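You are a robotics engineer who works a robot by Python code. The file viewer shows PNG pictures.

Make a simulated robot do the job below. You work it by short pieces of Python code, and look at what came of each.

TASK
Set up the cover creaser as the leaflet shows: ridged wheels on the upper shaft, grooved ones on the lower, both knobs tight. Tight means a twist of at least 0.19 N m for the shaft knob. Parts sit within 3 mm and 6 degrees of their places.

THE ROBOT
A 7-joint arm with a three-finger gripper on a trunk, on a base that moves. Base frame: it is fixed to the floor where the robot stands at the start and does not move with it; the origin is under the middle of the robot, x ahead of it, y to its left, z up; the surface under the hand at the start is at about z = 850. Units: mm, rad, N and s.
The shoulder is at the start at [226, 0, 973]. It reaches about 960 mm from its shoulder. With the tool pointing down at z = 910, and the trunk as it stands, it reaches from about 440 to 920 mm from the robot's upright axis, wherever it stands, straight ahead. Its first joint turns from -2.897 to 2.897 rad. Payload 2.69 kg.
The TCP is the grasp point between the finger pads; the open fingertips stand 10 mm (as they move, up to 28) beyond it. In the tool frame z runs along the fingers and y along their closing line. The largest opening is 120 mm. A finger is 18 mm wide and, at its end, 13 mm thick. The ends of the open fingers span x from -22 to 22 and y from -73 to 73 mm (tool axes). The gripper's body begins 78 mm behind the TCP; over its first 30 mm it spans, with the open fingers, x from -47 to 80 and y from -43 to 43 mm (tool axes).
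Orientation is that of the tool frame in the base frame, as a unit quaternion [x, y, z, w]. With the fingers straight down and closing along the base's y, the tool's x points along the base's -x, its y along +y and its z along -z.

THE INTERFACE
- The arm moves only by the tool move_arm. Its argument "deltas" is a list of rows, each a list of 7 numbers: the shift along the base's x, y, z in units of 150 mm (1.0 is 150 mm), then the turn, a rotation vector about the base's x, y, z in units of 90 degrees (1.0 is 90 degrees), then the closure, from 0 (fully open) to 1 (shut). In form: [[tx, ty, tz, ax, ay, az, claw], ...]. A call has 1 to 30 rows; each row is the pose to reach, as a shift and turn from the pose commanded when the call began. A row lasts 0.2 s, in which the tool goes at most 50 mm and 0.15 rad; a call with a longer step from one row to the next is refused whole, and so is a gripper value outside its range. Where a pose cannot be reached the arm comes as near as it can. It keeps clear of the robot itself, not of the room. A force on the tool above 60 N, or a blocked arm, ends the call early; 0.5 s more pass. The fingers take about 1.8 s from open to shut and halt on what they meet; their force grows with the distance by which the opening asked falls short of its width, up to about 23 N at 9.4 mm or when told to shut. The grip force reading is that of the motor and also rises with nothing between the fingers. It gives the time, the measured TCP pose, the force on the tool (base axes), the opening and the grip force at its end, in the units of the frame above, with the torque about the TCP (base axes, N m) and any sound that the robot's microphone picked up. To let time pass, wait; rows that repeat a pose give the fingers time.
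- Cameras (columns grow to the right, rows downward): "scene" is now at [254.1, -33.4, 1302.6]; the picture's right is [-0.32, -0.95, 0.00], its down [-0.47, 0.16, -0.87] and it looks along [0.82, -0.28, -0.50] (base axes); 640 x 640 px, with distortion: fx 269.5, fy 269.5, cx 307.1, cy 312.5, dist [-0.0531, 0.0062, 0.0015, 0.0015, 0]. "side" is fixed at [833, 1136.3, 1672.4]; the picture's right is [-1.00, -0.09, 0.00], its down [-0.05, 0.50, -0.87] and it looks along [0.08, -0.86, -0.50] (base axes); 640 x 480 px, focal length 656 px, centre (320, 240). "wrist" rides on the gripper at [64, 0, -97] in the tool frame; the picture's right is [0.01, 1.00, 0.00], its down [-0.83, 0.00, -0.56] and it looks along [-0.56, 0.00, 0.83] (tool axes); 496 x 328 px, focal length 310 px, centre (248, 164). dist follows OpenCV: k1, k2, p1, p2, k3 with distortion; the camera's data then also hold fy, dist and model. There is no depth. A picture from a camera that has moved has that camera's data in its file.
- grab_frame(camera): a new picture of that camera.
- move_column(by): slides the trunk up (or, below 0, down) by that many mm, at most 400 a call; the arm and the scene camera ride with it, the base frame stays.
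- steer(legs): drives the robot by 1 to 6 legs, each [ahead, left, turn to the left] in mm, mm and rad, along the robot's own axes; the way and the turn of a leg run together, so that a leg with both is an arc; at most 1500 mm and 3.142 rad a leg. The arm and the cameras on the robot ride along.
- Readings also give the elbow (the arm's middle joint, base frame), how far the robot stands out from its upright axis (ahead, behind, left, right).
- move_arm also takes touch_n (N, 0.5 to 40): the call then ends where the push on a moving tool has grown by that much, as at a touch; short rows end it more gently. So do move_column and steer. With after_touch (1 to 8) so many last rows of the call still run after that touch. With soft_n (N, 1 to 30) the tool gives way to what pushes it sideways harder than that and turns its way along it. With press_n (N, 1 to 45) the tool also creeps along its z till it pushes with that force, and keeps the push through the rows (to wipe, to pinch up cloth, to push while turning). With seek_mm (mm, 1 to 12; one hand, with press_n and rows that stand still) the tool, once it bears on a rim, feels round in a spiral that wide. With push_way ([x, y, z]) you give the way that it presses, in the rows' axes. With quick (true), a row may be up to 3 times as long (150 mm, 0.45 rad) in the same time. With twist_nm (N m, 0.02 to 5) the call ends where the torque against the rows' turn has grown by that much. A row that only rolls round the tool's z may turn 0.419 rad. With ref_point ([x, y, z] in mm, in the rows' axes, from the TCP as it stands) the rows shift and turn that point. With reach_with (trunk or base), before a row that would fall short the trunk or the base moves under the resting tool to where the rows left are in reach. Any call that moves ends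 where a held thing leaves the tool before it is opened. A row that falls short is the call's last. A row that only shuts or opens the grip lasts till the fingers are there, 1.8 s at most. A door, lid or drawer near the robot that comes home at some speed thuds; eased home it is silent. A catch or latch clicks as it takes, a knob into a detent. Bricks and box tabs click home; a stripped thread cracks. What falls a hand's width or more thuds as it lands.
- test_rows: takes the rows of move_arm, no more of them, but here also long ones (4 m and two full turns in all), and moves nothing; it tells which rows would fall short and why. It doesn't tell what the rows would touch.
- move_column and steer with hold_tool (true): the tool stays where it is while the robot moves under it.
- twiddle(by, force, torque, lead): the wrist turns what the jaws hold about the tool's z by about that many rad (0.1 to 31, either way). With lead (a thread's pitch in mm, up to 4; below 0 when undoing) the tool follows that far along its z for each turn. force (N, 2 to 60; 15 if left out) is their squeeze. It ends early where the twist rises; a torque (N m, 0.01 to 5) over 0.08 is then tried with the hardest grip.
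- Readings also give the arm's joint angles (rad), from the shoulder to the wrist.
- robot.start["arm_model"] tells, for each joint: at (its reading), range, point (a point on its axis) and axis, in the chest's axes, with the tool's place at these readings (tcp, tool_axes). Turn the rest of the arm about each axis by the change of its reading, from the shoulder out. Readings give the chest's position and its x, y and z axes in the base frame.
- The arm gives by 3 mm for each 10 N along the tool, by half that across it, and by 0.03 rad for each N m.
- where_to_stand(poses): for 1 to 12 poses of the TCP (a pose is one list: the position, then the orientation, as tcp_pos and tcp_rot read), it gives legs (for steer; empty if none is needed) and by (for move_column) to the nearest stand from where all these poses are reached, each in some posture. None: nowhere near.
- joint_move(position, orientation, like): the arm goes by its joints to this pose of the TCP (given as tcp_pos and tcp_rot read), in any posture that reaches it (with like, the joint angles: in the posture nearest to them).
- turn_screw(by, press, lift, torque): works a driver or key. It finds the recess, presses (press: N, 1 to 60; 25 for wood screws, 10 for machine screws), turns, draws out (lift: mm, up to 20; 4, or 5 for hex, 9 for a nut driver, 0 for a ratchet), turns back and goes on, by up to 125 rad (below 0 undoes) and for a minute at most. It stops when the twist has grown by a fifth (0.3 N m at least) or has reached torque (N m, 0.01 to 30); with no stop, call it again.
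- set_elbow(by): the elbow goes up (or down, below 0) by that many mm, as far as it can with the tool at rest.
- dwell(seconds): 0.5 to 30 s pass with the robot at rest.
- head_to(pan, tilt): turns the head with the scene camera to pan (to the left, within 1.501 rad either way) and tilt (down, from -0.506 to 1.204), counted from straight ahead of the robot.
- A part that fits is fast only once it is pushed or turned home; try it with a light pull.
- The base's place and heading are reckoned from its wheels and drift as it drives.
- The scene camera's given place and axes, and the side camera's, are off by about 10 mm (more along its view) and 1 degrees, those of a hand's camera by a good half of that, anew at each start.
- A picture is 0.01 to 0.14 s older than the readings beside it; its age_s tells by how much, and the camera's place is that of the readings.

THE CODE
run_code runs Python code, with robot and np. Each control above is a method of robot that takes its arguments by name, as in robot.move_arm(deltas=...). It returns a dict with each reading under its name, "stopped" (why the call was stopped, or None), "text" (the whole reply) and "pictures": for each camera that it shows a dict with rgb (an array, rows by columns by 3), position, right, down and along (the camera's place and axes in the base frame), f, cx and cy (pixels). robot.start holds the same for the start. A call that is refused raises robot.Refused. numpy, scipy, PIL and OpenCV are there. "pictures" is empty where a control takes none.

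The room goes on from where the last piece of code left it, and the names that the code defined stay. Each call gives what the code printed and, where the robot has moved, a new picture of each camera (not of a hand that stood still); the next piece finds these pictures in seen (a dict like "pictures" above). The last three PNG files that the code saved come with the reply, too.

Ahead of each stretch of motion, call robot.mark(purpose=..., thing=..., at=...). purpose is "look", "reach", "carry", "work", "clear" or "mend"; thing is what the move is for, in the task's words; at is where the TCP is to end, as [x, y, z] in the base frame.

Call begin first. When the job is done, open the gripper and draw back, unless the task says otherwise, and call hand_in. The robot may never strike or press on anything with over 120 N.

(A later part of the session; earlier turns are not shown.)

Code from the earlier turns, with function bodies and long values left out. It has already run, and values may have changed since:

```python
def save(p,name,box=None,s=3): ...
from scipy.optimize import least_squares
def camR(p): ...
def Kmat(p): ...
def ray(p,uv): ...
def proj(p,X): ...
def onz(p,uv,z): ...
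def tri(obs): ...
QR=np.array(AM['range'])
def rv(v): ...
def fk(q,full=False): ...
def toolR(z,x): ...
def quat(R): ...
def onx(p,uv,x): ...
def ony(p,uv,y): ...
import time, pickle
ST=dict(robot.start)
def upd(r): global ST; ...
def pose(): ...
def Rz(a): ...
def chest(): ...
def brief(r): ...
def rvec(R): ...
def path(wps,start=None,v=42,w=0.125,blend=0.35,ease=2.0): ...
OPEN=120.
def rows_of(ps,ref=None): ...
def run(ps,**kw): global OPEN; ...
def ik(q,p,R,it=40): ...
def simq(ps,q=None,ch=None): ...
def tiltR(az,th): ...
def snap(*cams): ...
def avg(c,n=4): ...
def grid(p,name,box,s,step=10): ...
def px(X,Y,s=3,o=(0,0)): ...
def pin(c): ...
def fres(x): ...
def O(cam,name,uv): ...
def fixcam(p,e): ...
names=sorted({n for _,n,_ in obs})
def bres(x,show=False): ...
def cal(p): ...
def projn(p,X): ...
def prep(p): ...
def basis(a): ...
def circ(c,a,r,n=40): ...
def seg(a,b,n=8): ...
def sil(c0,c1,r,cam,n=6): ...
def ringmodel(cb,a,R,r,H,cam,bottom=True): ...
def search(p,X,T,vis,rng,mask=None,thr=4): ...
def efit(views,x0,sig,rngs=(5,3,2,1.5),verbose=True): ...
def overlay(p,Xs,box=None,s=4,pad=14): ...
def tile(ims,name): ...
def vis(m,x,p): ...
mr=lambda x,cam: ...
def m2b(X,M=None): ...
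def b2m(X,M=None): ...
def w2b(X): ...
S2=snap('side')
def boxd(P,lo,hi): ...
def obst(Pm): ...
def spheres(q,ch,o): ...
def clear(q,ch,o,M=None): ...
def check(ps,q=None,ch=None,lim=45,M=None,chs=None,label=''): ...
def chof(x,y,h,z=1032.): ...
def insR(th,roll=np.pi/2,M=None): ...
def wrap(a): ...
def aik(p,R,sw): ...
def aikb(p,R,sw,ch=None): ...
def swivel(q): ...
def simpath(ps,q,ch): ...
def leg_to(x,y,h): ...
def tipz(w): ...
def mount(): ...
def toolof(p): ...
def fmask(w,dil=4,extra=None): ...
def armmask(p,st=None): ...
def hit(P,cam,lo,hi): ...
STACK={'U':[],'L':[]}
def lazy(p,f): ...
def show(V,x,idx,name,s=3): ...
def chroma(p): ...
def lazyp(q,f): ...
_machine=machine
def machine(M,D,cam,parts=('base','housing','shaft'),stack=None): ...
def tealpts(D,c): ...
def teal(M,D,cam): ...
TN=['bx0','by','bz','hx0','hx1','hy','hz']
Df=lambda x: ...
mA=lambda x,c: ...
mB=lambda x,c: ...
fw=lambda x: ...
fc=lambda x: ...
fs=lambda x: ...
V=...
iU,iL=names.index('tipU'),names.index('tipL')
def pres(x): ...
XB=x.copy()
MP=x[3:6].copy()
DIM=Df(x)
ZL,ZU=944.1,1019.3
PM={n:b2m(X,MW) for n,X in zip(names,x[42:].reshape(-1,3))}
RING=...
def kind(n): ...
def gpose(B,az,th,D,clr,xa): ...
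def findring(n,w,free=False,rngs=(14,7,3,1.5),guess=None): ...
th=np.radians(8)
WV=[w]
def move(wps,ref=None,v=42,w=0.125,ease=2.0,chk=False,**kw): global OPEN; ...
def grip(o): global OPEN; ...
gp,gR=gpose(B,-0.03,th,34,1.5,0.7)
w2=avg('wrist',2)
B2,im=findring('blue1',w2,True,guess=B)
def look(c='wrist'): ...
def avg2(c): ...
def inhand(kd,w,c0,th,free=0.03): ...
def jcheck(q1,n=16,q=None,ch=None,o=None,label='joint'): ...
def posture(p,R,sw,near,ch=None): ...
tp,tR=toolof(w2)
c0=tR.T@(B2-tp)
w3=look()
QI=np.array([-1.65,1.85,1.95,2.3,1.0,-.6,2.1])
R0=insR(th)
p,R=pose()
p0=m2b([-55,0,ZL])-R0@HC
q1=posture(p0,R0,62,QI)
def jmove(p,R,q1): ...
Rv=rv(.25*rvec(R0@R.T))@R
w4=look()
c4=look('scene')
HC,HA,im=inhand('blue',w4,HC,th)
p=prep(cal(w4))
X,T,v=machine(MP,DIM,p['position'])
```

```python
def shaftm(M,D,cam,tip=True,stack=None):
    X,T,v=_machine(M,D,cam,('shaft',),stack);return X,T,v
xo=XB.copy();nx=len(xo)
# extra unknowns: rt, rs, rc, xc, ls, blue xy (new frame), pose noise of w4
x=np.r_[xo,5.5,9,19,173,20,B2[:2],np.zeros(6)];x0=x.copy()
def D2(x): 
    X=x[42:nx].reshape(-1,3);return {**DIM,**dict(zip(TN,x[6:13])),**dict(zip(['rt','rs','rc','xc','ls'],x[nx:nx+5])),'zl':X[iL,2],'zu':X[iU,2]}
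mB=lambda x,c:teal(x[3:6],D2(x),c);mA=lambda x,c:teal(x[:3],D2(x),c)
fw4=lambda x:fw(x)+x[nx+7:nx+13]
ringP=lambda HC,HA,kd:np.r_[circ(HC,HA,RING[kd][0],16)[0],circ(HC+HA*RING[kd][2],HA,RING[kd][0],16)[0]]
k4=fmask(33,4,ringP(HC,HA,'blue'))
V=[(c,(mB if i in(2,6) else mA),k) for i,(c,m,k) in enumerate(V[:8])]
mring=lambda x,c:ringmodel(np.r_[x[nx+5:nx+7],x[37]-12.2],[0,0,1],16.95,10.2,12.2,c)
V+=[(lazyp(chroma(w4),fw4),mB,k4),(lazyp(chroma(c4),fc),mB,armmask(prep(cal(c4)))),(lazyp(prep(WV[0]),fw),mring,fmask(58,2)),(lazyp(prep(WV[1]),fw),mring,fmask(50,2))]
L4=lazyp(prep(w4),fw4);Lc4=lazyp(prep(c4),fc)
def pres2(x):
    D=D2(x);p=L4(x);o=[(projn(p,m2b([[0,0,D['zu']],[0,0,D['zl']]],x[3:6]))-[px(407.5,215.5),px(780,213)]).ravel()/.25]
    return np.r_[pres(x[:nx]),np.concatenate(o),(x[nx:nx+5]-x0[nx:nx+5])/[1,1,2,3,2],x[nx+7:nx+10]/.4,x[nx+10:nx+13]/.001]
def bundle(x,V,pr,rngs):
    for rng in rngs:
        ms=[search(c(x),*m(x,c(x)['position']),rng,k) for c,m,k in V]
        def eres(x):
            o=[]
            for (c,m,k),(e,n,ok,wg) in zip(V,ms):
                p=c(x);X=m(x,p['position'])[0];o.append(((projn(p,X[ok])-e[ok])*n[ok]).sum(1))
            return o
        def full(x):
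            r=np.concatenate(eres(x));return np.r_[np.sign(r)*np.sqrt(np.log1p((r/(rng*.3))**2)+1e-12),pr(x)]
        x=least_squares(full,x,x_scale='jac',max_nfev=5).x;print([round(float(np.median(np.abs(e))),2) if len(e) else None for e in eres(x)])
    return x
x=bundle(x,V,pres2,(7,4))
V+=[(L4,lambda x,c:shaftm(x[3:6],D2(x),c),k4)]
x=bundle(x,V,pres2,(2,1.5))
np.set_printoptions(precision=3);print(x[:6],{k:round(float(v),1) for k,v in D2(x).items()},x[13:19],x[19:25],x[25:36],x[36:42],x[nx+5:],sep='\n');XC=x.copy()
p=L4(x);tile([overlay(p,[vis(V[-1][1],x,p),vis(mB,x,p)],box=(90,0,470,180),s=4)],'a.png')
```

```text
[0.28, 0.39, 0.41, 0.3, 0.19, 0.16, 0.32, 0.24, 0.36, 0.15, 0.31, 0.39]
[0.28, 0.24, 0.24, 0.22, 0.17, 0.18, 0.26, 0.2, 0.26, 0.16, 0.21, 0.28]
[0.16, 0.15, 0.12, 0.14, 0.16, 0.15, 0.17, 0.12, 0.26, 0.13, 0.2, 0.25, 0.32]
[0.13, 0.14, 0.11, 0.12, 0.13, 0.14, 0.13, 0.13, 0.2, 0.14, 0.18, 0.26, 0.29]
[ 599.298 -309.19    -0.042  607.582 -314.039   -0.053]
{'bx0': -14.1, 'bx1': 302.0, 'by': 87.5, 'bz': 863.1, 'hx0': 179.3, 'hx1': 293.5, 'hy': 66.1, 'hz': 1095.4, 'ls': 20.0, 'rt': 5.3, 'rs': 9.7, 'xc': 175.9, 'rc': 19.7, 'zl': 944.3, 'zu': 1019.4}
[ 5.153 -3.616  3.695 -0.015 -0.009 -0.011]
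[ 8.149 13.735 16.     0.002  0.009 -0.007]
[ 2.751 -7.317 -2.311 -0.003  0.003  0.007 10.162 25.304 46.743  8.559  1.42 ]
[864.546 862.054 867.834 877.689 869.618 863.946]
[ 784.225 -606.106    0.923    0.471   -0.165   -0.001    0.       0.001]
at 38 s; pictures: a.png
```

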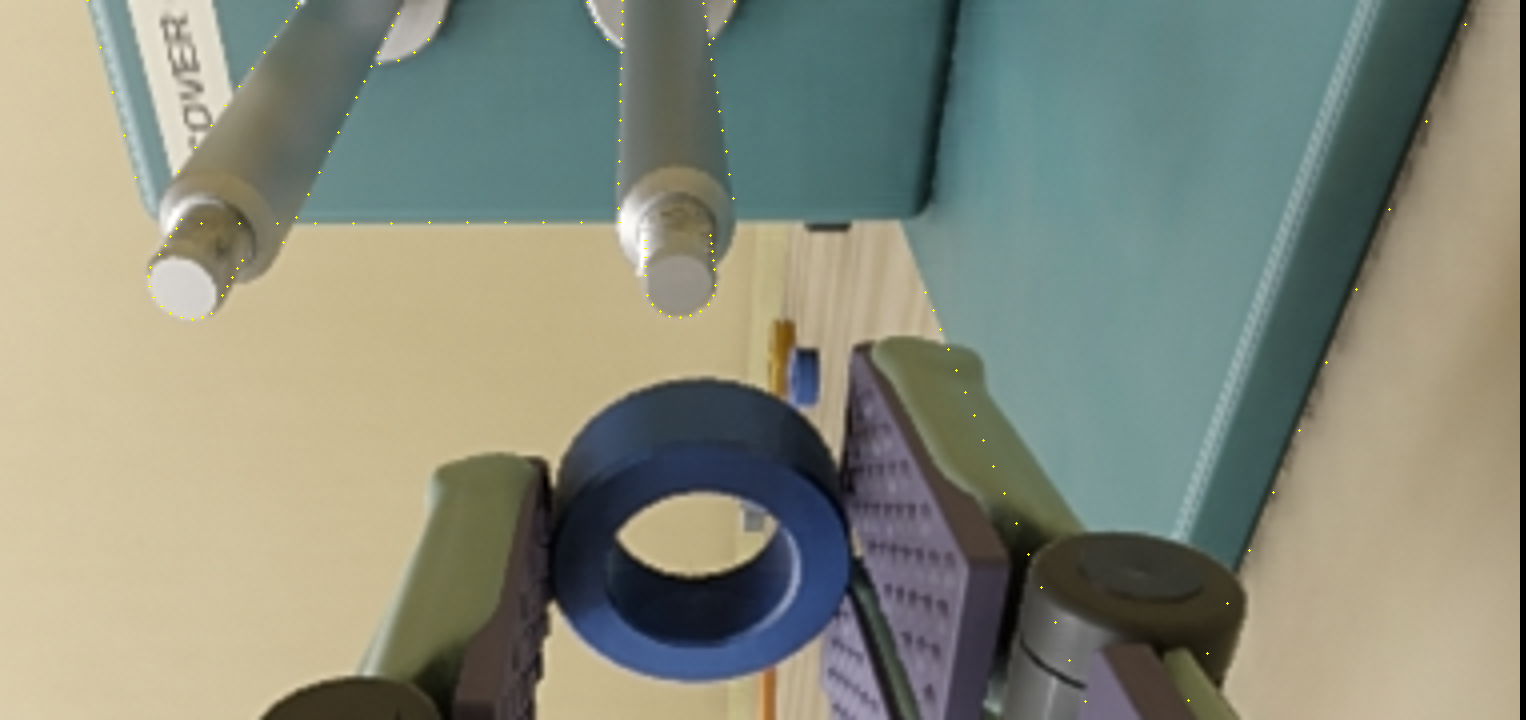

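```python
x=XC;MW=x[:3].copy();MP=x[3:6].copy();DIM=D2(x);EC=x[13:19].copy();ES=x[19:25].copy();EW=fw(x);ZL,ZU=DIM['zl'],DIM['zu'];ZT=849.9;SHR=9.7
PM.update({n:b2m(X,MW) for n,X in zip(names,x[42:nx].reshape(-1,3))})
RING['blue']=(16.95,10.2,12.2);RING['red']=(16.95,10.2,28);RING['green']=(16.95,10.2,20)
def locate(w,held=None,coarse=False,psig=0.004,name='a.png'):
    """machine pose and height offset as seen from this wrist picture"""
    k=fmask(w['width'],4,None if held is None else ringP(HC,HA,held));pc=chroma(cal(w));pg=prep(cal(w))
    up=lambda m,dz:(m[0]+[0,0,dz],m[1],m[2])
    def tm(x,c):
        X,T,v=teal(x[:3],DIM,c);Xm=b2m(X,x[:3]);cm=b2m(c,x[:3]);return X+[0,0,x[3]],T,v&~occl(Xm,cm)
    sm=lambda x,c:up(shaftm(x[:3],DIM,c,stack=STACK),x[3])
    x=np.r_[MP,0.]
    if coarse: x,_=efit([(pc,tm,k)],x,[6,6,.01,.7],(14,8,4),verbose=False)
    else: x,_=efit([(pc,tm,k)],x,[2,2,psig,.7],(6,4),verbose=False)
    x,ms=efit([(pc,tm,k),(pg,sm,k)],x,[3,3,psig,1.5],(3,2,1.5,1.2))
    np.set_printoptions(precision=3);print('machine',x,'change',x[:3]-MP)
    Xs=[vis(sm,x,pg),vis(tm,x,pg)]
    if held: tp,tR=toolof(w);Xs.append(vis(lambda x,c:ringmodel(tp+tR@HC,tR@HA,*RING[held],c),None,pg))
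    tile([overlay(pg,Xs,box=(60,0,470,220),s=3)],name);return x[:3],x[3]
def occl(P,c):
    d=c-P;o=np.zeros(len(P),bool)
    for k,z in(('L',ZL),('U',ZU)):
        segs=[(0,DIM['xc'],DIM['rs']+2)];x=DIM['xc']
        for h,r in STACK[k]: segs.append((x-h,x,r+3));x-=h
        for xa,xb,r in segs:
            ta=(xa-P[:,0])/d[:,0];tb=(xb-P[:,0])/d[:,0];lo=np.clip(np.minimum(ta,tb),0.012,1);hi=np.clip(np.maximum(ta,tb),0,1);q=P[:,1:]-[0,z]
            t=np.clip(-(q*d[:,1:]).sum(1)/(d[:,1:]**2).sum(1),lo,np.maximum(hi,lo));o|=(hi>lo)&(np.linalg.norm(q+t[:,None]*d[:,1:],axis=1)<r)
    return o
HC,HA,im=inhand('blue',w4,HC,th,free=.01)
MP,DZ=locate(w4,'blue',name='b.png')
def tpose(xm,z,R,hc=None): return m2b([xm,0,z+DZ])-R@(HC if hc is None else hc)
R0=insR(th)
r=move([(tpose(13,ZL,R0),R0,0)],ref=toolof(w4),v=20,touch_n=3)
w5=look();M5,dz5=locate(w5,'blue');tp,tR=toolof(w5);print('ring face in machine frame',b2m(tp+tR@HC,M5)-[0,0,ZL+dz5],'old',b2m(tp+tR@HC)-[0,0,ZL+DZ])
```

```text
fit n 71 med|r| 0.18 inl 0.87
in hand [ 0.067  0.429 33.165] d [-0.313  0.05   0.263] tilt [-0.572 -0.201]
  fit n 117 med|r| 0.31 inl 0.84
machine [ 609.476 -314.199   -0.054    1.293] change [ 1.894 -0.159 -0.001]
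stop: None | t 40.9 tcp [589.5, -318.0, 944.5] F [-0.2, 0.8, -0.7] T [0.01, 0.04, 0.0] w 33.0 ff 22.6
   q [-1.487, 1.885, 2.005, 2.217, 0.735, -0.709, 2.26] elbow [57.0, -240.8, 1129.4] base [-143.0, -644.8, 0.234] chest z 1030.9
    ["joints allow a turn about the tool's z of: [0.349, -6.283]"]
  fit n 110 med|r| 0.25 inl 0.84
machine [ 607.871 -314.199   -0.057    1.618] change [-1.605 -0.001 -0.003]
ring face in machine frame [14.536 -0.657 -0.465] old [12.932 -0.786 -0.139]
at 41 s; pictures: scene, wrist, side, b.png, a.png
```

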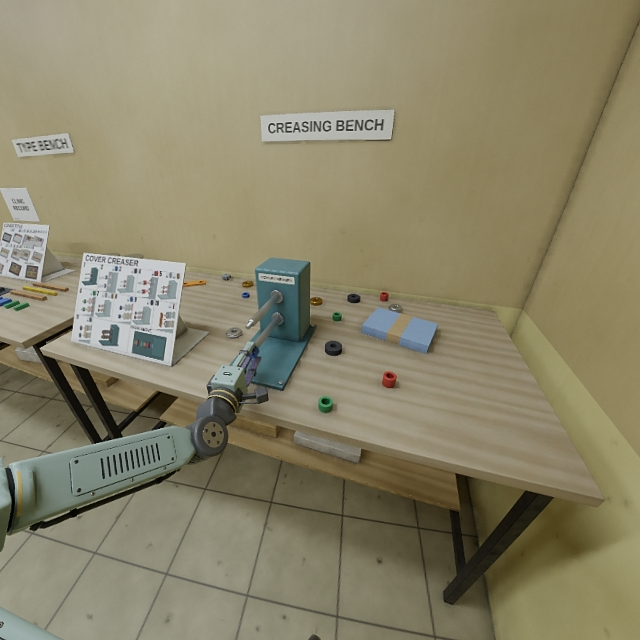

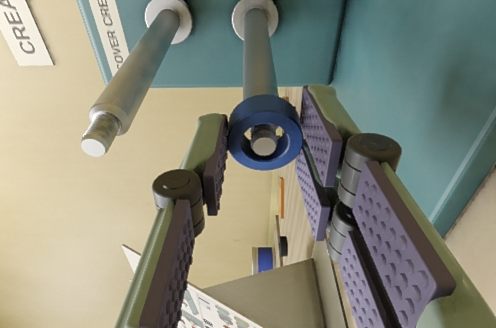

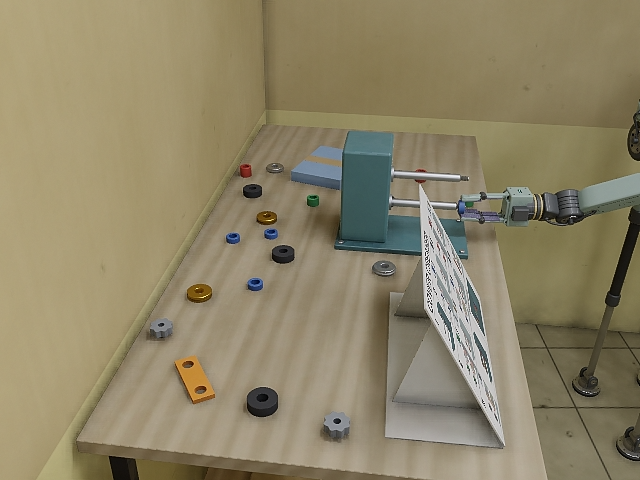

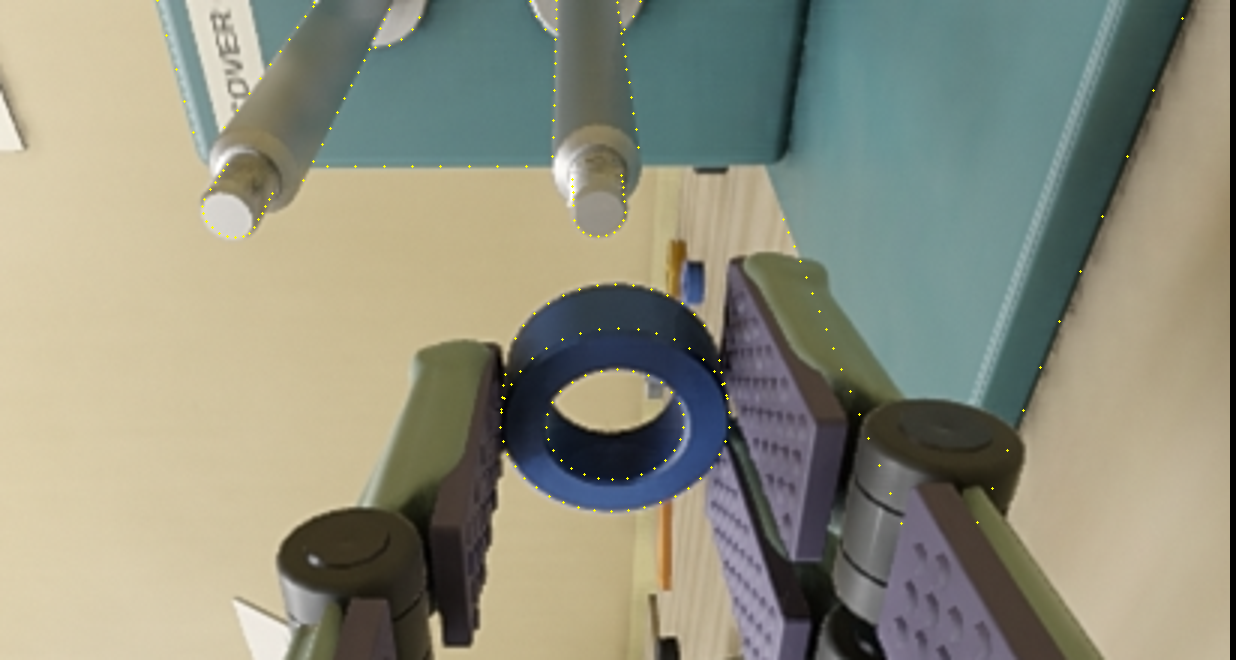

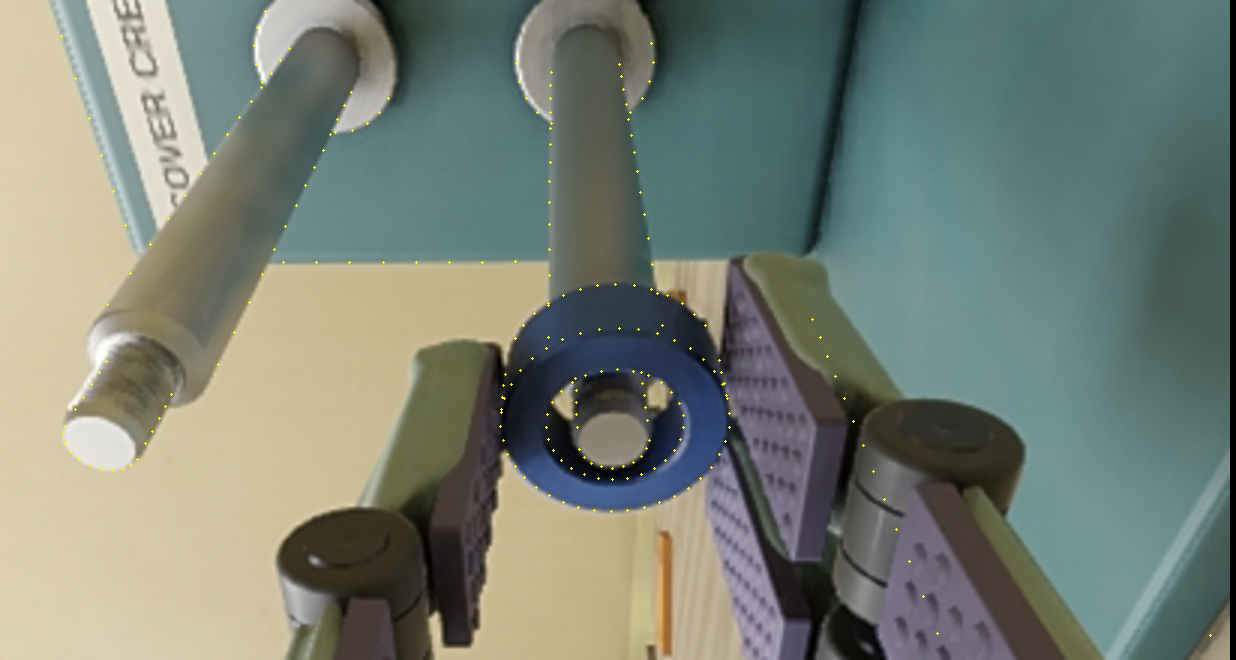

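```python
MP,DZ=M5,dz5;MP[2]=-0.055;R0=insR(th)
def slide(xs,z,R,ref,o=0,hc=None,**kw):
    global OPEN
    r=upd(robot.move_arm(deltas=rows_of([(tpose(x,z,R,hc),R,o) for x in xs],ref),**kw));OPEN=o;brief(r);return r
robot.mark(purpose="carry",thing="blue spacer",at=tpose(80,ZL,R0).tolist())
r=slide([16,18,20,22,24,27,31,36,41,46,51,56,61,66,71,76,79,80],ZL,R0,toolof(w5),touch_n=8)
w6=look();M6,dz6=locate(w6,'blue');tp,tR=toolof(w6);print('ring face',b2m(tp+tR@HC,M6)-[0,0,ZL+dz6],'old',b2m(tp+tR@HC)-[0,0,ZL+DZ])
```

```text
stop: None | t 44.8 tcp [655.7, -322.1, 945.6] F [0.3, 0.3, 0.4] T [0.0, 0.02, -0.03] w 33.0 ff 22.8
   q [-1.306, 1.861, 2.009, 2.058, 0.641, -0.719, 2.292] elbow [121.3, -243.2, 1119.8] base [-143.0, -644.8, 0.234] chest z 1030.9
    ["joints allow a turn about the tool's z of: [1.047, -6.283]"]
  fit n 104 med|r| 0.37 inl 0.80
machine [ 608.227 -315.118   -0.063    0.748] change [ 0.356 -0.918 -0.008]
ring face [80.36   0.392 -0.058] old [80.766 -1.18  -0.928]
at 45 s; pictures: scene, wrist, side, a.png
```

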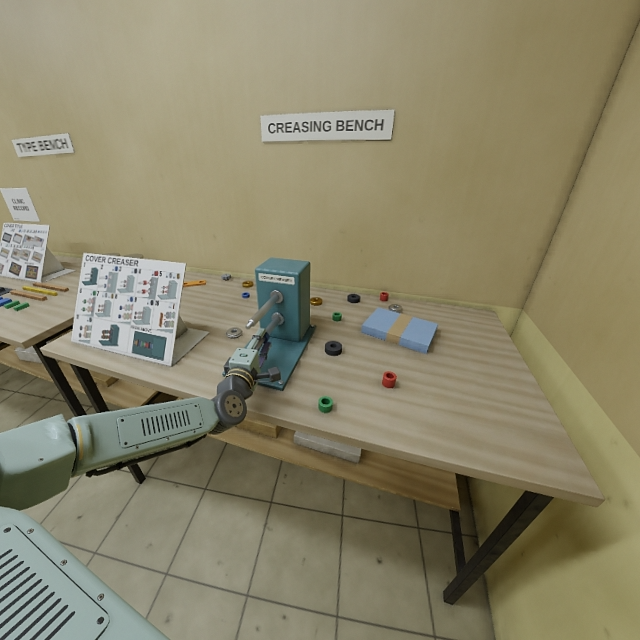

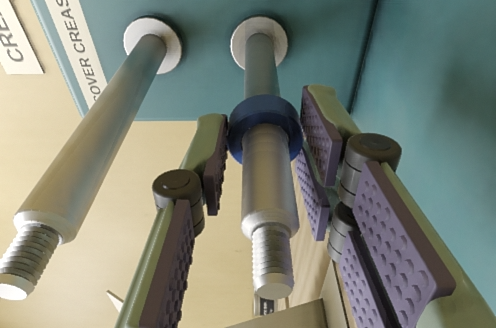

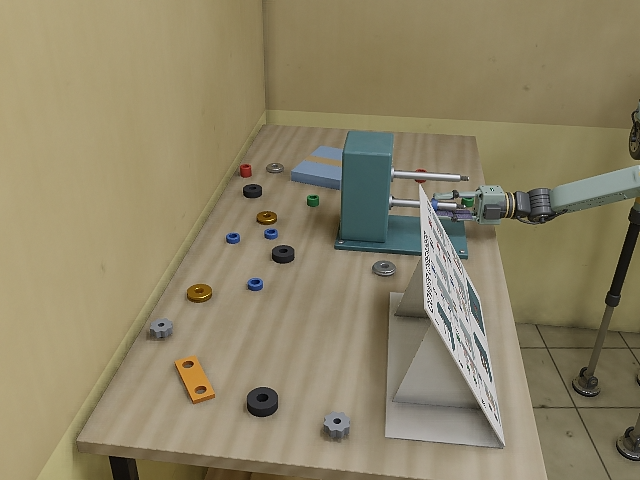

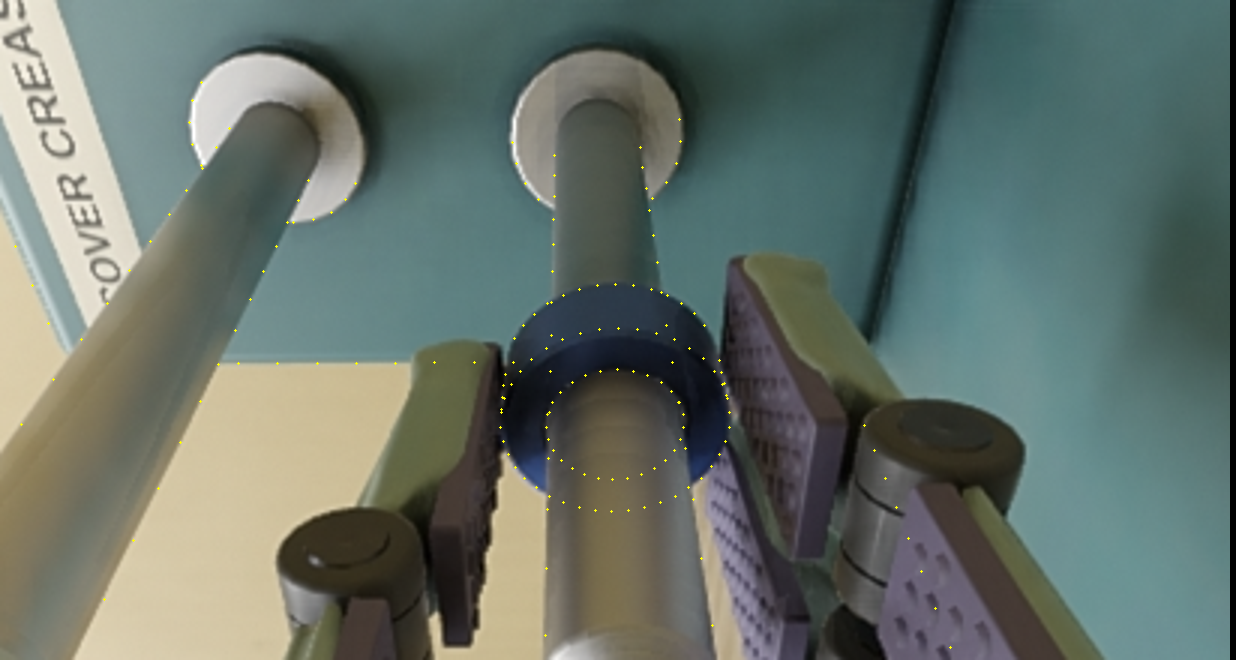

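```python
def reanchor(M,dz,xm,psi):
    P=m2b([xm,0,0],M);return np.r_[(P-Rz(psi)@[xm,0,0])[:2],psi],dz
MP,DZ=reanchor(M6,dz6,80,-0.059)
TH1=np.radians(33);R1=insR(TH1);HA1=np.array([-np.sin(TH1),0,-np.cos(TH1)])
def hc_tilt(D,ahead,xa=8,y=.4): return np.array([xa,y,tipz(D)])-HA1*ahead
HC1=hc_tilt(34,7.3);xm=b2m(tp+tR@HC)[0]
def pivot_rows(xm,z,th0,hc0,th1,hc1,o,n=6):
    out=[]
    for u in (1-np.cos(np.linspace(0,np.pi,n+1)[1:]))/2:
        R=insR(th0+u*(th1-th0));out.append((tpose(xm,z,R,hc0+u*(hc1-hc0)),R,o))
    return out
ps=[(tp,tR,44)]+pivot_rows(xm,ZL,th,HC,TH1,HC1,44);check(ps+[(tpose(x,ZL,R1,HC1),R1,34) for x in range(90,177,14)],lim=25)
robot.mark(purpose="work",thing="blue spacer",at=tpose(176,ZL,R1,HC1).tolist())
r=upd(robot.move_arm(deltas=rows_of(ps,toolof(w6))));OPEN=44;brief(r)
HC,HA=HC1,HA1;w7=look();M7,dz7=locate(w7,'blue')
```

```text
n 14 err 0.1 q [-0.87  1.84  2.02  1.83  0.05 -1.2   2.61] margin [1.56 0.25 0.53 0.43 2.22 0.71 0.39] maxstep 0.15 elbow [ 262. -289. 1111.] {('shaftU', 'knuckle'): (20, 0), ('shaftL', 'knuckle'): (8, 9), ('shaftL', 'box'): (7, 13)}
stop: None | t 47.0 tcp [651.6, -325.7, 946.5] F [0.8, 0.2, -0.1] T [-0.01, -0.01, 0.02] w 44.1 ff 0.0
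   q [-1.08, 1.906, 2.028, 2.143, 0.112, -1.297, 2.564] elbow [195.3, -261.9, 1134.4] base [-143.0, -644.8, 0.234] chest z 1030.9
    ["joints allow a turn about the tool's z of: [0.698, -6.283]"]
  fit n 91 med|r| 0.22 inl 0.87
machine [ 610.65  -314.451   -0.057    1.903] change [2.445 1.018 0.002]
at 47 s; pictures: scene, wrist, side, a.png
```

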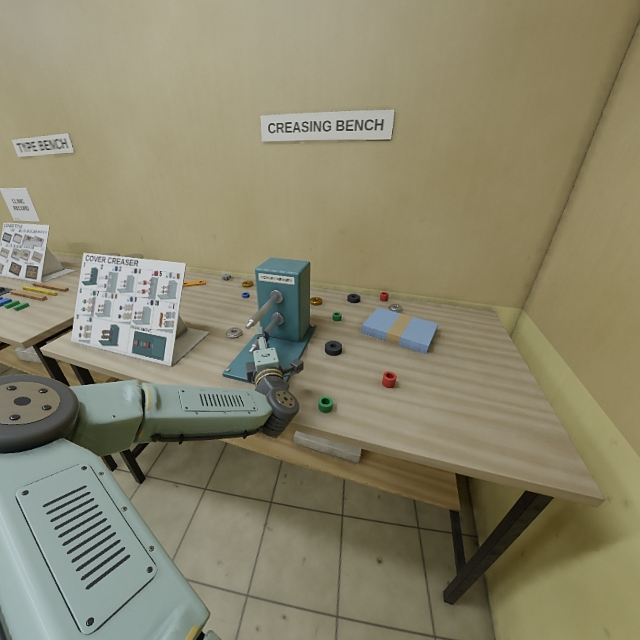

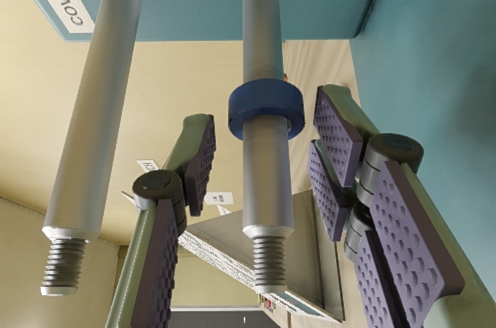

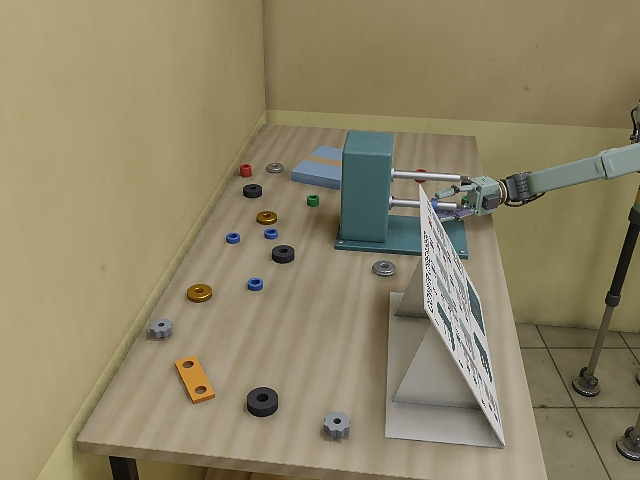

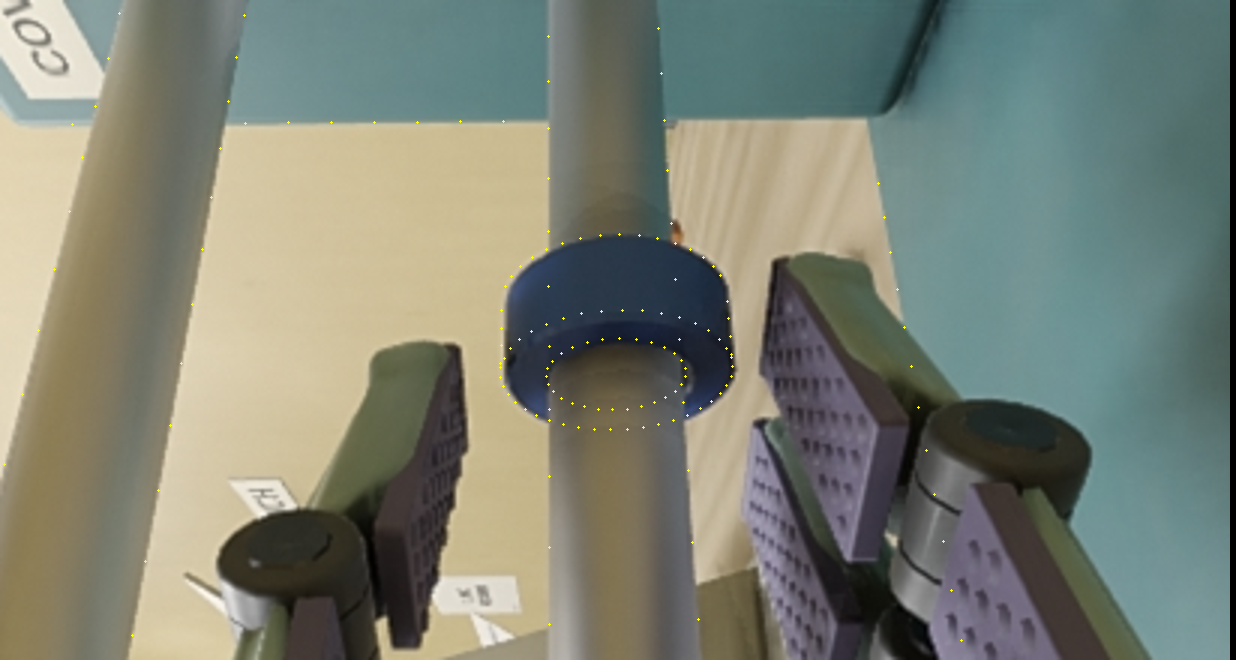

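```python
r=grip(0)
def along(ds,o=0,psi=None,**kw):
    global OPEN
    a=Rz(MP[2] if psi is None else psi)@[1,0,0]
    r=upd(robot.move_arm(deltas=[[*map(float,a*d/150),0,0,0,float(1-o/120)] for d in ds],**kw));OPEN=o;brief(r);return r
p_a=pose()[0]
r=along([2]+list(range(6,87,5))+[88,90,91.5,93,94.5,96,97.5,99,100.5],psi=-0.058,touch_n=5)
print('went',(pose()[0]-p_a))
w8=look();HC,HA,im=inhand('blue',w8,HC,TH1);M8,dz8=locate(w8,'blue');tp,tR=toolof(w8);print('ring face',b2m(tp+tR@HC,M8)-[0,0,ZL+dz8],'old',b2m(tp+tR@HC)-[0,0,ZL+DZ])
save(look('side'),'b.png',(360,150,520,240),8)
```

```text
stop: None | t 47.8 tcp [651.7, -325.6, 946.3] F [0.3, 0.0, -0.1] T [0.01, -0.01, 0.0] w 33.9 ff 23.0
   q [-1.08, 1.906, 2.03, 2.142, 0.112, -1.299, 2.564] elbow [195.3, -261.9, 1134.4] base [-143.0, -644.8, 0.234] chest z 1030.9
    ['mean force: [-0.11, -0.23, -0.01]', "joints allow a turn about the tool's z of: [0.698, -6.283]"]
stop: stopped in row 26: the force on the tool changed by as much as was asked; the commanded pose now lies on the row's line, as far along as the tool got | t 53.5 tcp [746.7, -331.3, 944.1] F [0.6, 1.3, 0.2] T [0.01, -0.01, 0.02] w 33.9 ff 23.5
   q [-0.871, 1.841, 2.025, 1.836, 0.044, -1.197, 2.606] elbow [263.0, -290.7, 1111.1] base [-142.9, -644.8, 0.234] chest z 1031.0
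    ["joints allow a turn about the tool's z of: [0.698, -6.283]", "stopped in row 26: the force on the tool changed by as much as was asked; the commanded pose now lies on the row's line, as far along as the tool got"]
went [95.  -5.7 -2.2]
  fit n 68 med|r| 0.21 inl 0.88
in hand [11.985  0.025 33.754] d [ 0.009 -0.375 -0.368] tilt [-1.267  0.093]
  fit n 29 med|r| 0.22 inl 0.72
machine [ 607.296 -318.447   -0.057   -1.155] change [-0.909 -2.978  0.002]
ring face [175.796   3.579   2.906] old [175.057   0.913   1.003]
at 54 s; pictures: scene, wrist, side, a.png, b.png
```

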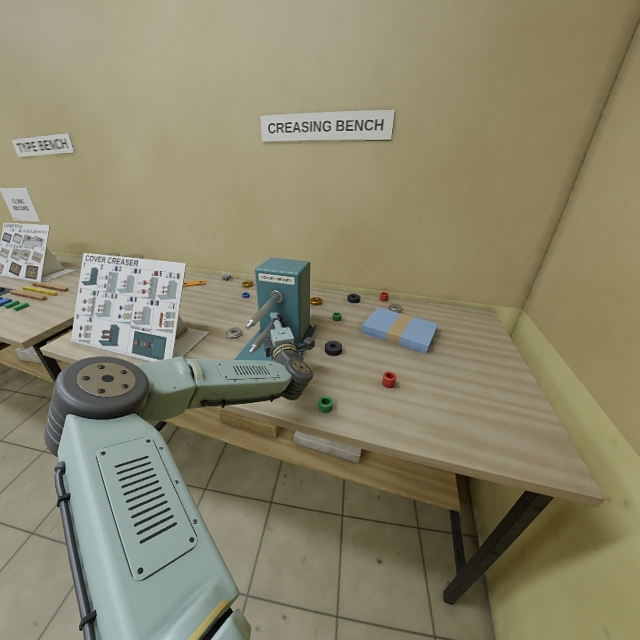

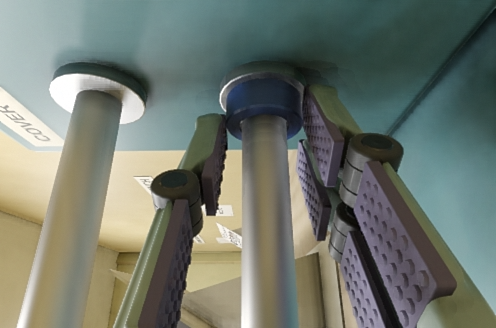

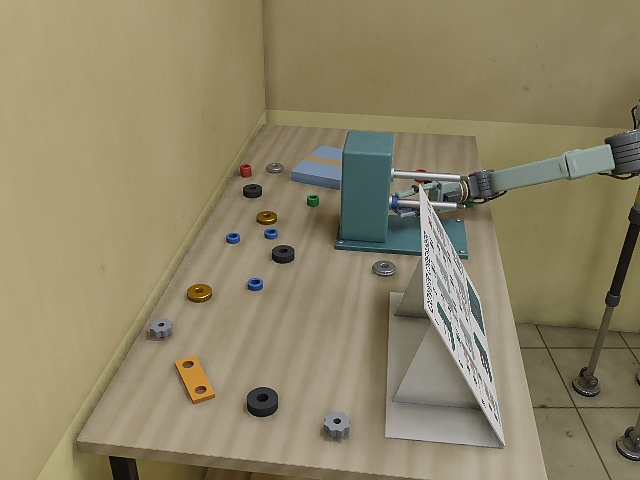

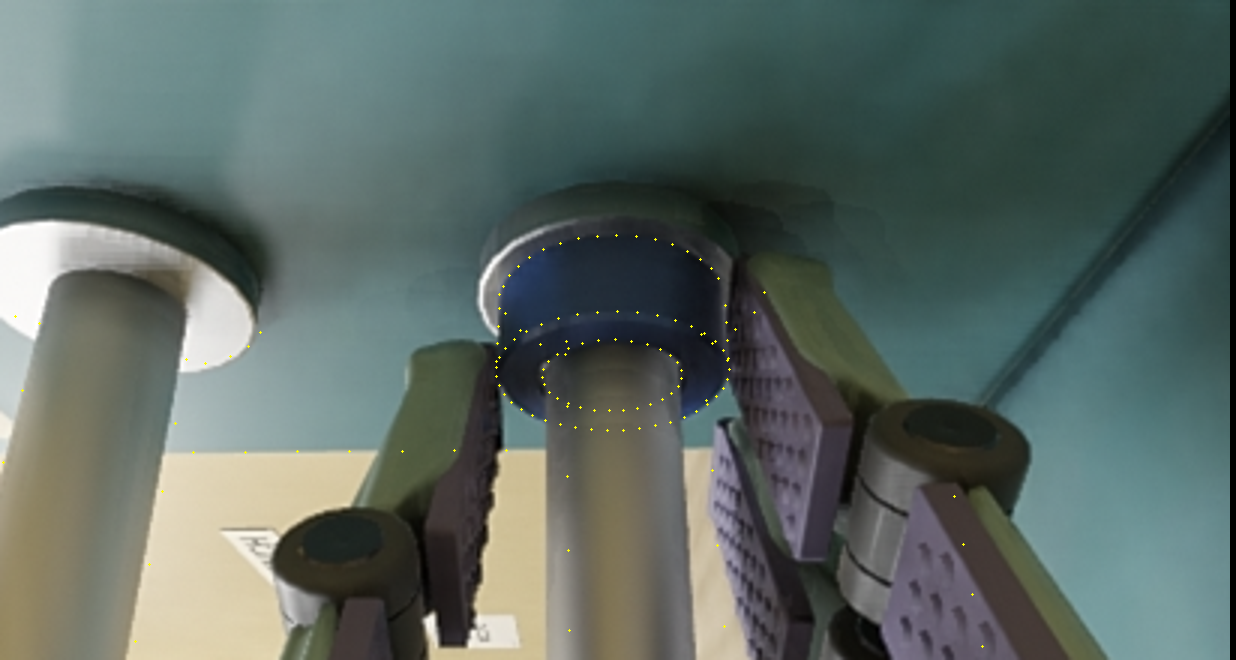

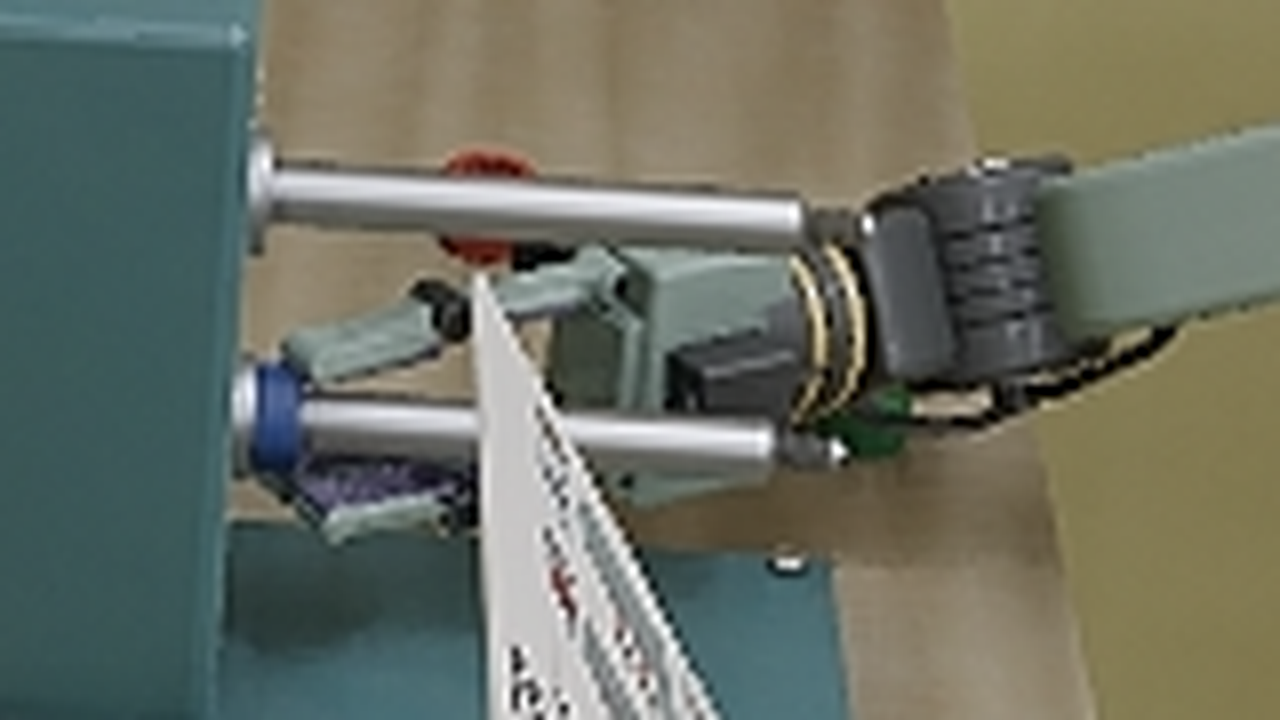

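```python
STACK['L'].append((12.2,17))
p,R=pose();a=Rz(MP[2])@[1,0,0];lf=Rz(MP[2])@[0,1,0]
robot.mark(purpose="clear",thing="blue spacer",at=(p-a*110-lf*110+[0,0,40]).tolist())
s_=prep(cal(look('side')))
bw=m2b(b2m(np.r_[ST['robot x, y, heading'][:2],0]),MW);hw=ST['robot x, y, heading'][2]-MP[2]+MW[2];print(bw,hw)
for uv in [(586.5,387),(630,449),(650,382)]: 
    f=onz(s_,uv,15);print('foot',Rz(-hw)@(f-bw))
# leg as a line through foot 1: test lean
f=onz(s_,(587,381),45)
for nm,uv in (('collar',(613,299)),('top',(635,213)),('hip',(637,200))):
    v=ray(s_,uv)
    for t in (2050,2100,2150,2200,2250,2300): print(nm,t,(Rz(-hw)@(s_['position']+v*t-bw)).round(0),end=' | ')
    print()
v=ray(prep(cal(S2)),(636,436))
for t in range(1500,2300,100): print((cal(S2)['position']+v*t-[3.5,0,0]).round(0),end=' ')
```

```text
[-146.083 -651.281    0.   ] 0.2510528586718488
foot [ 119.555 -143.538   15.   ]
foot [127.916 150.474  15.   ]
foot [-126.675 -133.647   15.   ]
collar 2050 [304. 101. 591.] | collar 2100 [277.  67. 565.] | collar 2150 [251.  33. 539.] | collar 2200 [225.  -0. 513.] | collar 2250 [198. -34. 487.] | collar 2300 [172. -68. 461.] | 
top 2050 [237.   6. 812.] | top 2100 [209. -30. 792.] | top 2150 [181. -66. 771.] | top 2200 [ 153. -102.  751.] | top 2250 [ 125. -138.  730.] | top 2300 [  97. -174.  710.] | 
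hip 2050 [231.  -8. 846.] | hip 2100 [203. -45. 826.] | hip 2150 [175. -81. 806.] | hip 2200 [ 146. -118.  787.] | hip 2250 [ 118. -154.  767.] | hip 2300 [  90. -190.  747.] | 
[270. 135. 674.] [234.  69. 608.] [197.   2. 543.] [160. -64. 478.] [ 123. -130.  413.] [  86. -196.  347.] [  50. -263.  282.] [  13. -329.  217.]
at 54 s; pictures: none, as the robot has not moved
```

```python
def legclear(bm,h):
    L=np.array([[125,145,0],[125,-145,0],[150,0,0]])@Rz(h).T+[bm[0],bm[1],0];return -95-L[:,0].max()-22
def minclear(q,ch,o):
    c=clear(q,ch,o);return min(((d if n in('upper','elbow','fore','wrist') else d+(25 if k=='table' else 10)),k,n) for d,k,n in c)
def gp_for(n,az,th,clr=None):
    kd=kind(n);D=2*RING[kd][0];big=th>.4
    return gpose(m2b(PM[n]),az+MP[2],th,D,(0.4 if big else 1.5) if clr is None else clr,8*th/np.radians(33) if big else 5*th)
def stands(n,ths,azs,hs=(0.29,),xs=range(-560,-299,40),ys=range(-440,520,60),sws=(20,35,50,65,80),top=5,gf=None,cap=60,frm=(-732,-374)):
    out=[]
    for th_ in ths:
      for az in azs:
        gp,gR=(gf or gp_for)(n,np.radians(az),np.radians(th_))
        for h in hs:
          for bx in xs:
            if legclear((bx,0),h)<35: continue
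            for by in ys:
                bb=m2b([bx,by,0]);ch=chof(bb[0],bb[1],h+MP[2])
                for sw in sws:
                    for q in aikb(gp,gR,np.radians(sw),ch):
                        if q[5]<0 or q[3]<.75 or np.minimum(q-QR[:,0],QR[:,1]-q).min()<.06: continue
                        c=minclear(q,ch,60);out.append((min(c[0],cap)-0.03*np.hypot(bx-frm[0],by-frm[1]),round(c[0]),c[1:],th_,az,h,bx,by,sw,q))
    out.sort(key=lambda t:-t[0]);np.set_printoptions(precision=2)
    for o in out[:top]: print(n,'%.0f'%o[0],*o[1:])
    return out
t=time.time()
for n in ('blue2','blueF','blue3'):
    stands(n,(33,),(-60,-30,0,30,60),ys=range(-440,200,60),top=3);stands(n,(0,),(0,60,90),ys=range(-440,200,60),top=3)
print(time.time()-t)
```

```text
blue2 44 56 ('leaflet', 'elbow') 33 -60 0.29 -440 -80 35 [-0.34  2.08  2.43  1.08  0.06  0.97 -1.85]
blue2 41 54 ('shaftU', 'upper') 33 -60 0.29 -360 -200 50 [-0.74  2.03  2.13  1.25  0.34  1.04 -1.83]
blue2 41 53 ('housing', 'fore') 33 -60 0.29 -480 -80 35 [-0.22  1.96  2.47  0.79  0.06  1.1  -1.85]
blue2 20 34 ('housing', 'fore') 0 0 0.29 -360 -80 50 [-0.36  2.08  2.09  1.26  0.91  1.3   2.76]
blue2 20 34 ('housing', 'fore') 0 60 0.29 -360 -80 50 [-0.36  2.08  2.09  1.26  0.91  1.3   1.71]
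blue2 20 34 ('housing', 'fore') 0 90 0.29 -360 -80 50 [-0.36  2.08  2.09  1.26  0.91  1.3   1.19]
blueF 34 46 ('leaflet', 'elbow') 33 -30 0.29 -400 -140 50 [-0.47  1.95  2.17  1.    0.56  0.84 -2.49]
blueF 32 45 ('housing', 'fore') 33 -30 0.29 -440 -80 35 [-0.22  1.98  2.47  0.84  0.25  0.83 -2.42]
blueF 29 41 ('housing', 'fore') 33 -30 0.29 -400 -140 35 [-0.38  2.05  2.44  1.    0.22  0.79 -2.33]
blueF 26 44 ('wall', 'wrist') 0 0 0.29 -320 40 35 [0.   2.09 2.43 0.99 0.63 1.29 2.82]
blueF 26 44 ('wall', 'wrist') 0 60 0.29 -320 40 35 [0.   2.09 2.43 0.99 0.63 1.29 1.78]
blueF 26 44 ('wall', 'wrist') 0 90 0.29 -320 40 35 [0.   2.09 2.43 0.99 0.63 1.29 1.25]
blue3 44 54 ('leaflet', 'fore') 33 30 0.29 -440 -200 35 [-0.58  2.05  2.44  1.02  0.88  0.69  2.73]
blue3 41 52 ('leaflet', 'fore') 33 30 0.29 -400 -260 50 [-0.78  1.96  2.17  1.01  1.1   0.78  2.79]
blue3 41 54 ('leaflet', 'fore') 33 0 0.29 -320 -320 35 [-0.87  1.99  2.47  0.85  0.19  0.88 -2.27]
blue3 11 26 ('shaftU', 'upper') 0 0 0.29 -320 -140 35 [-0.59  2.08  2.43  0.97  0.63  1.3  -2.86]
blue3 11 26 ('shaftU', 'upper') 0 60 0.29 -320 -140 35 [-0.59  2.08  2.43  0.97  0.63  1.3   2.38]
blue3 11 26 ('shaftU', 'upper') 0 90 0.29 -320 -140 35 [-0.59  2.08  2.43  0.97  0.63  1.3   1.85]
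5.425159931182861
at 54 s; pictures: none, as the robot has not moved
```

```python
def plan_far(n,th_,az,bx,by,sw,h=0.29,zhi=1165,back=120,thi=None,gf=None,o=55):
    th_=np.radians(th_);az=np.radians(az);gp,gR=(gf or gp_for)(n,az,th_);bb=m2b([bx,by,0]);A=(bb[0],bb[1],h+MP[2]);ch=chof(*A)
    qg=[q for q in aikb(gp,gR,np.radians(sw),ch) if q[5]>0][0];pre=gp-60*gR[:,2]
    hv=Rz(az+MP[2])@[1,0,0];Rh=tiltR(az+MP[2],np.radians(thi) if thi is not None else max(th_,np.radians(35)));hi=np.r_[(gp-back*hv)[:2],zhi]
    up=path([(pre,gR,o),(hi,Rh,o)],start=(gp,gR,o));qh=check(up,qg,ch,label='up')
    dn=path([(pre,gR,o),(gp,gR,o)],start=(hi,Rh,o));check(dn,qh,ch,label='down')
    x0=np.array(ST['robot x, y, heading']);best={}
    for t in np.linspace(0,1,12):
        for d,k,nm in clear(qh,chof(*(x0+(np.array(A)-x0)*t)),o):
            if d<best.get((k,nm),60): best[(k,nm)]=round(float(d))
    print('drive',best,'legs',round(legclear((bx,by),h)))
    return dict(n=n,th=th_,az=az,A=A,qh=qh,o=o,back=back,zhi=zhi,Rh_m=Rz(-MP[2])@Rh,hi_m=b2m(hi),bm=(bx,by,h))
def fkb(q,ch=None):
    ch=ch or chest();p,R=fk(q);return ch[0]+ch[1]@p,ch[1]@R
PL=plan_far('blue3',33,30,-440,-200,38)
p,R=pose()
out=[(p,R,46)]+path([(p-45*R[:,2],R,52),(m2b([10,-150,1010]),R,55)],start=(p,R,46));q=check(out,lim=30,label='out');jcheck(PL['qh'],q=q)
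```

```text
up n 10 err 0.1 q [-1.01  2.16  1.43  1.24  1.36  1.35  2.56] margin [1.85 0.   0.18 1.01 1.5  0.66 0.3 ] maxstep 0.18 elbow [ 502. -171. 1237.] {}
down n 10 err 0.0 q [-0.76  1.75  1.75  1.02  1.61  1.02  2.59] margin [1.85 0.01 0.82 0.98 1.25 0.67 0.41] maxstep 0.08 elbow [ 596. -161. 1092.] {('leaflet', 'fore'): (7, 7), ('table', 'knuckle'): (38, 9)}
drive {} legs 162
out n 8 err 0.0 q [-0.91  1.99  1.82  2.39 -0.18 -1.67  2.67] margin [1.93 0.17 0.54 0.17 2.68 0.34 0.33] maxstep 0.12 elbow [ 244. -300. 1170.] {('shaftU', 'knuckle'): (25, 0), ('shaftL', 'box'): (6, 0), ('shaftL', 'knuckle'): (28, 2)}
joint [-0.91  1.99  1.82  2.39 -0.18 -1.67  2.67] -> [-1.01  2.16  1.43  1.24  1.36  1.35  2.56] {('housing', 'tip'): (19, 0.87)}
   [(30, -136, 1009), (109, -187, 1071), (153, -237, 1125), (174, -268, 1152), (182, -264, 1150), (181, -213, 1133), (162, -118, 1122), (109, -1, 1131)]
at 54 s; pictures: none, as the robot has not moved
```

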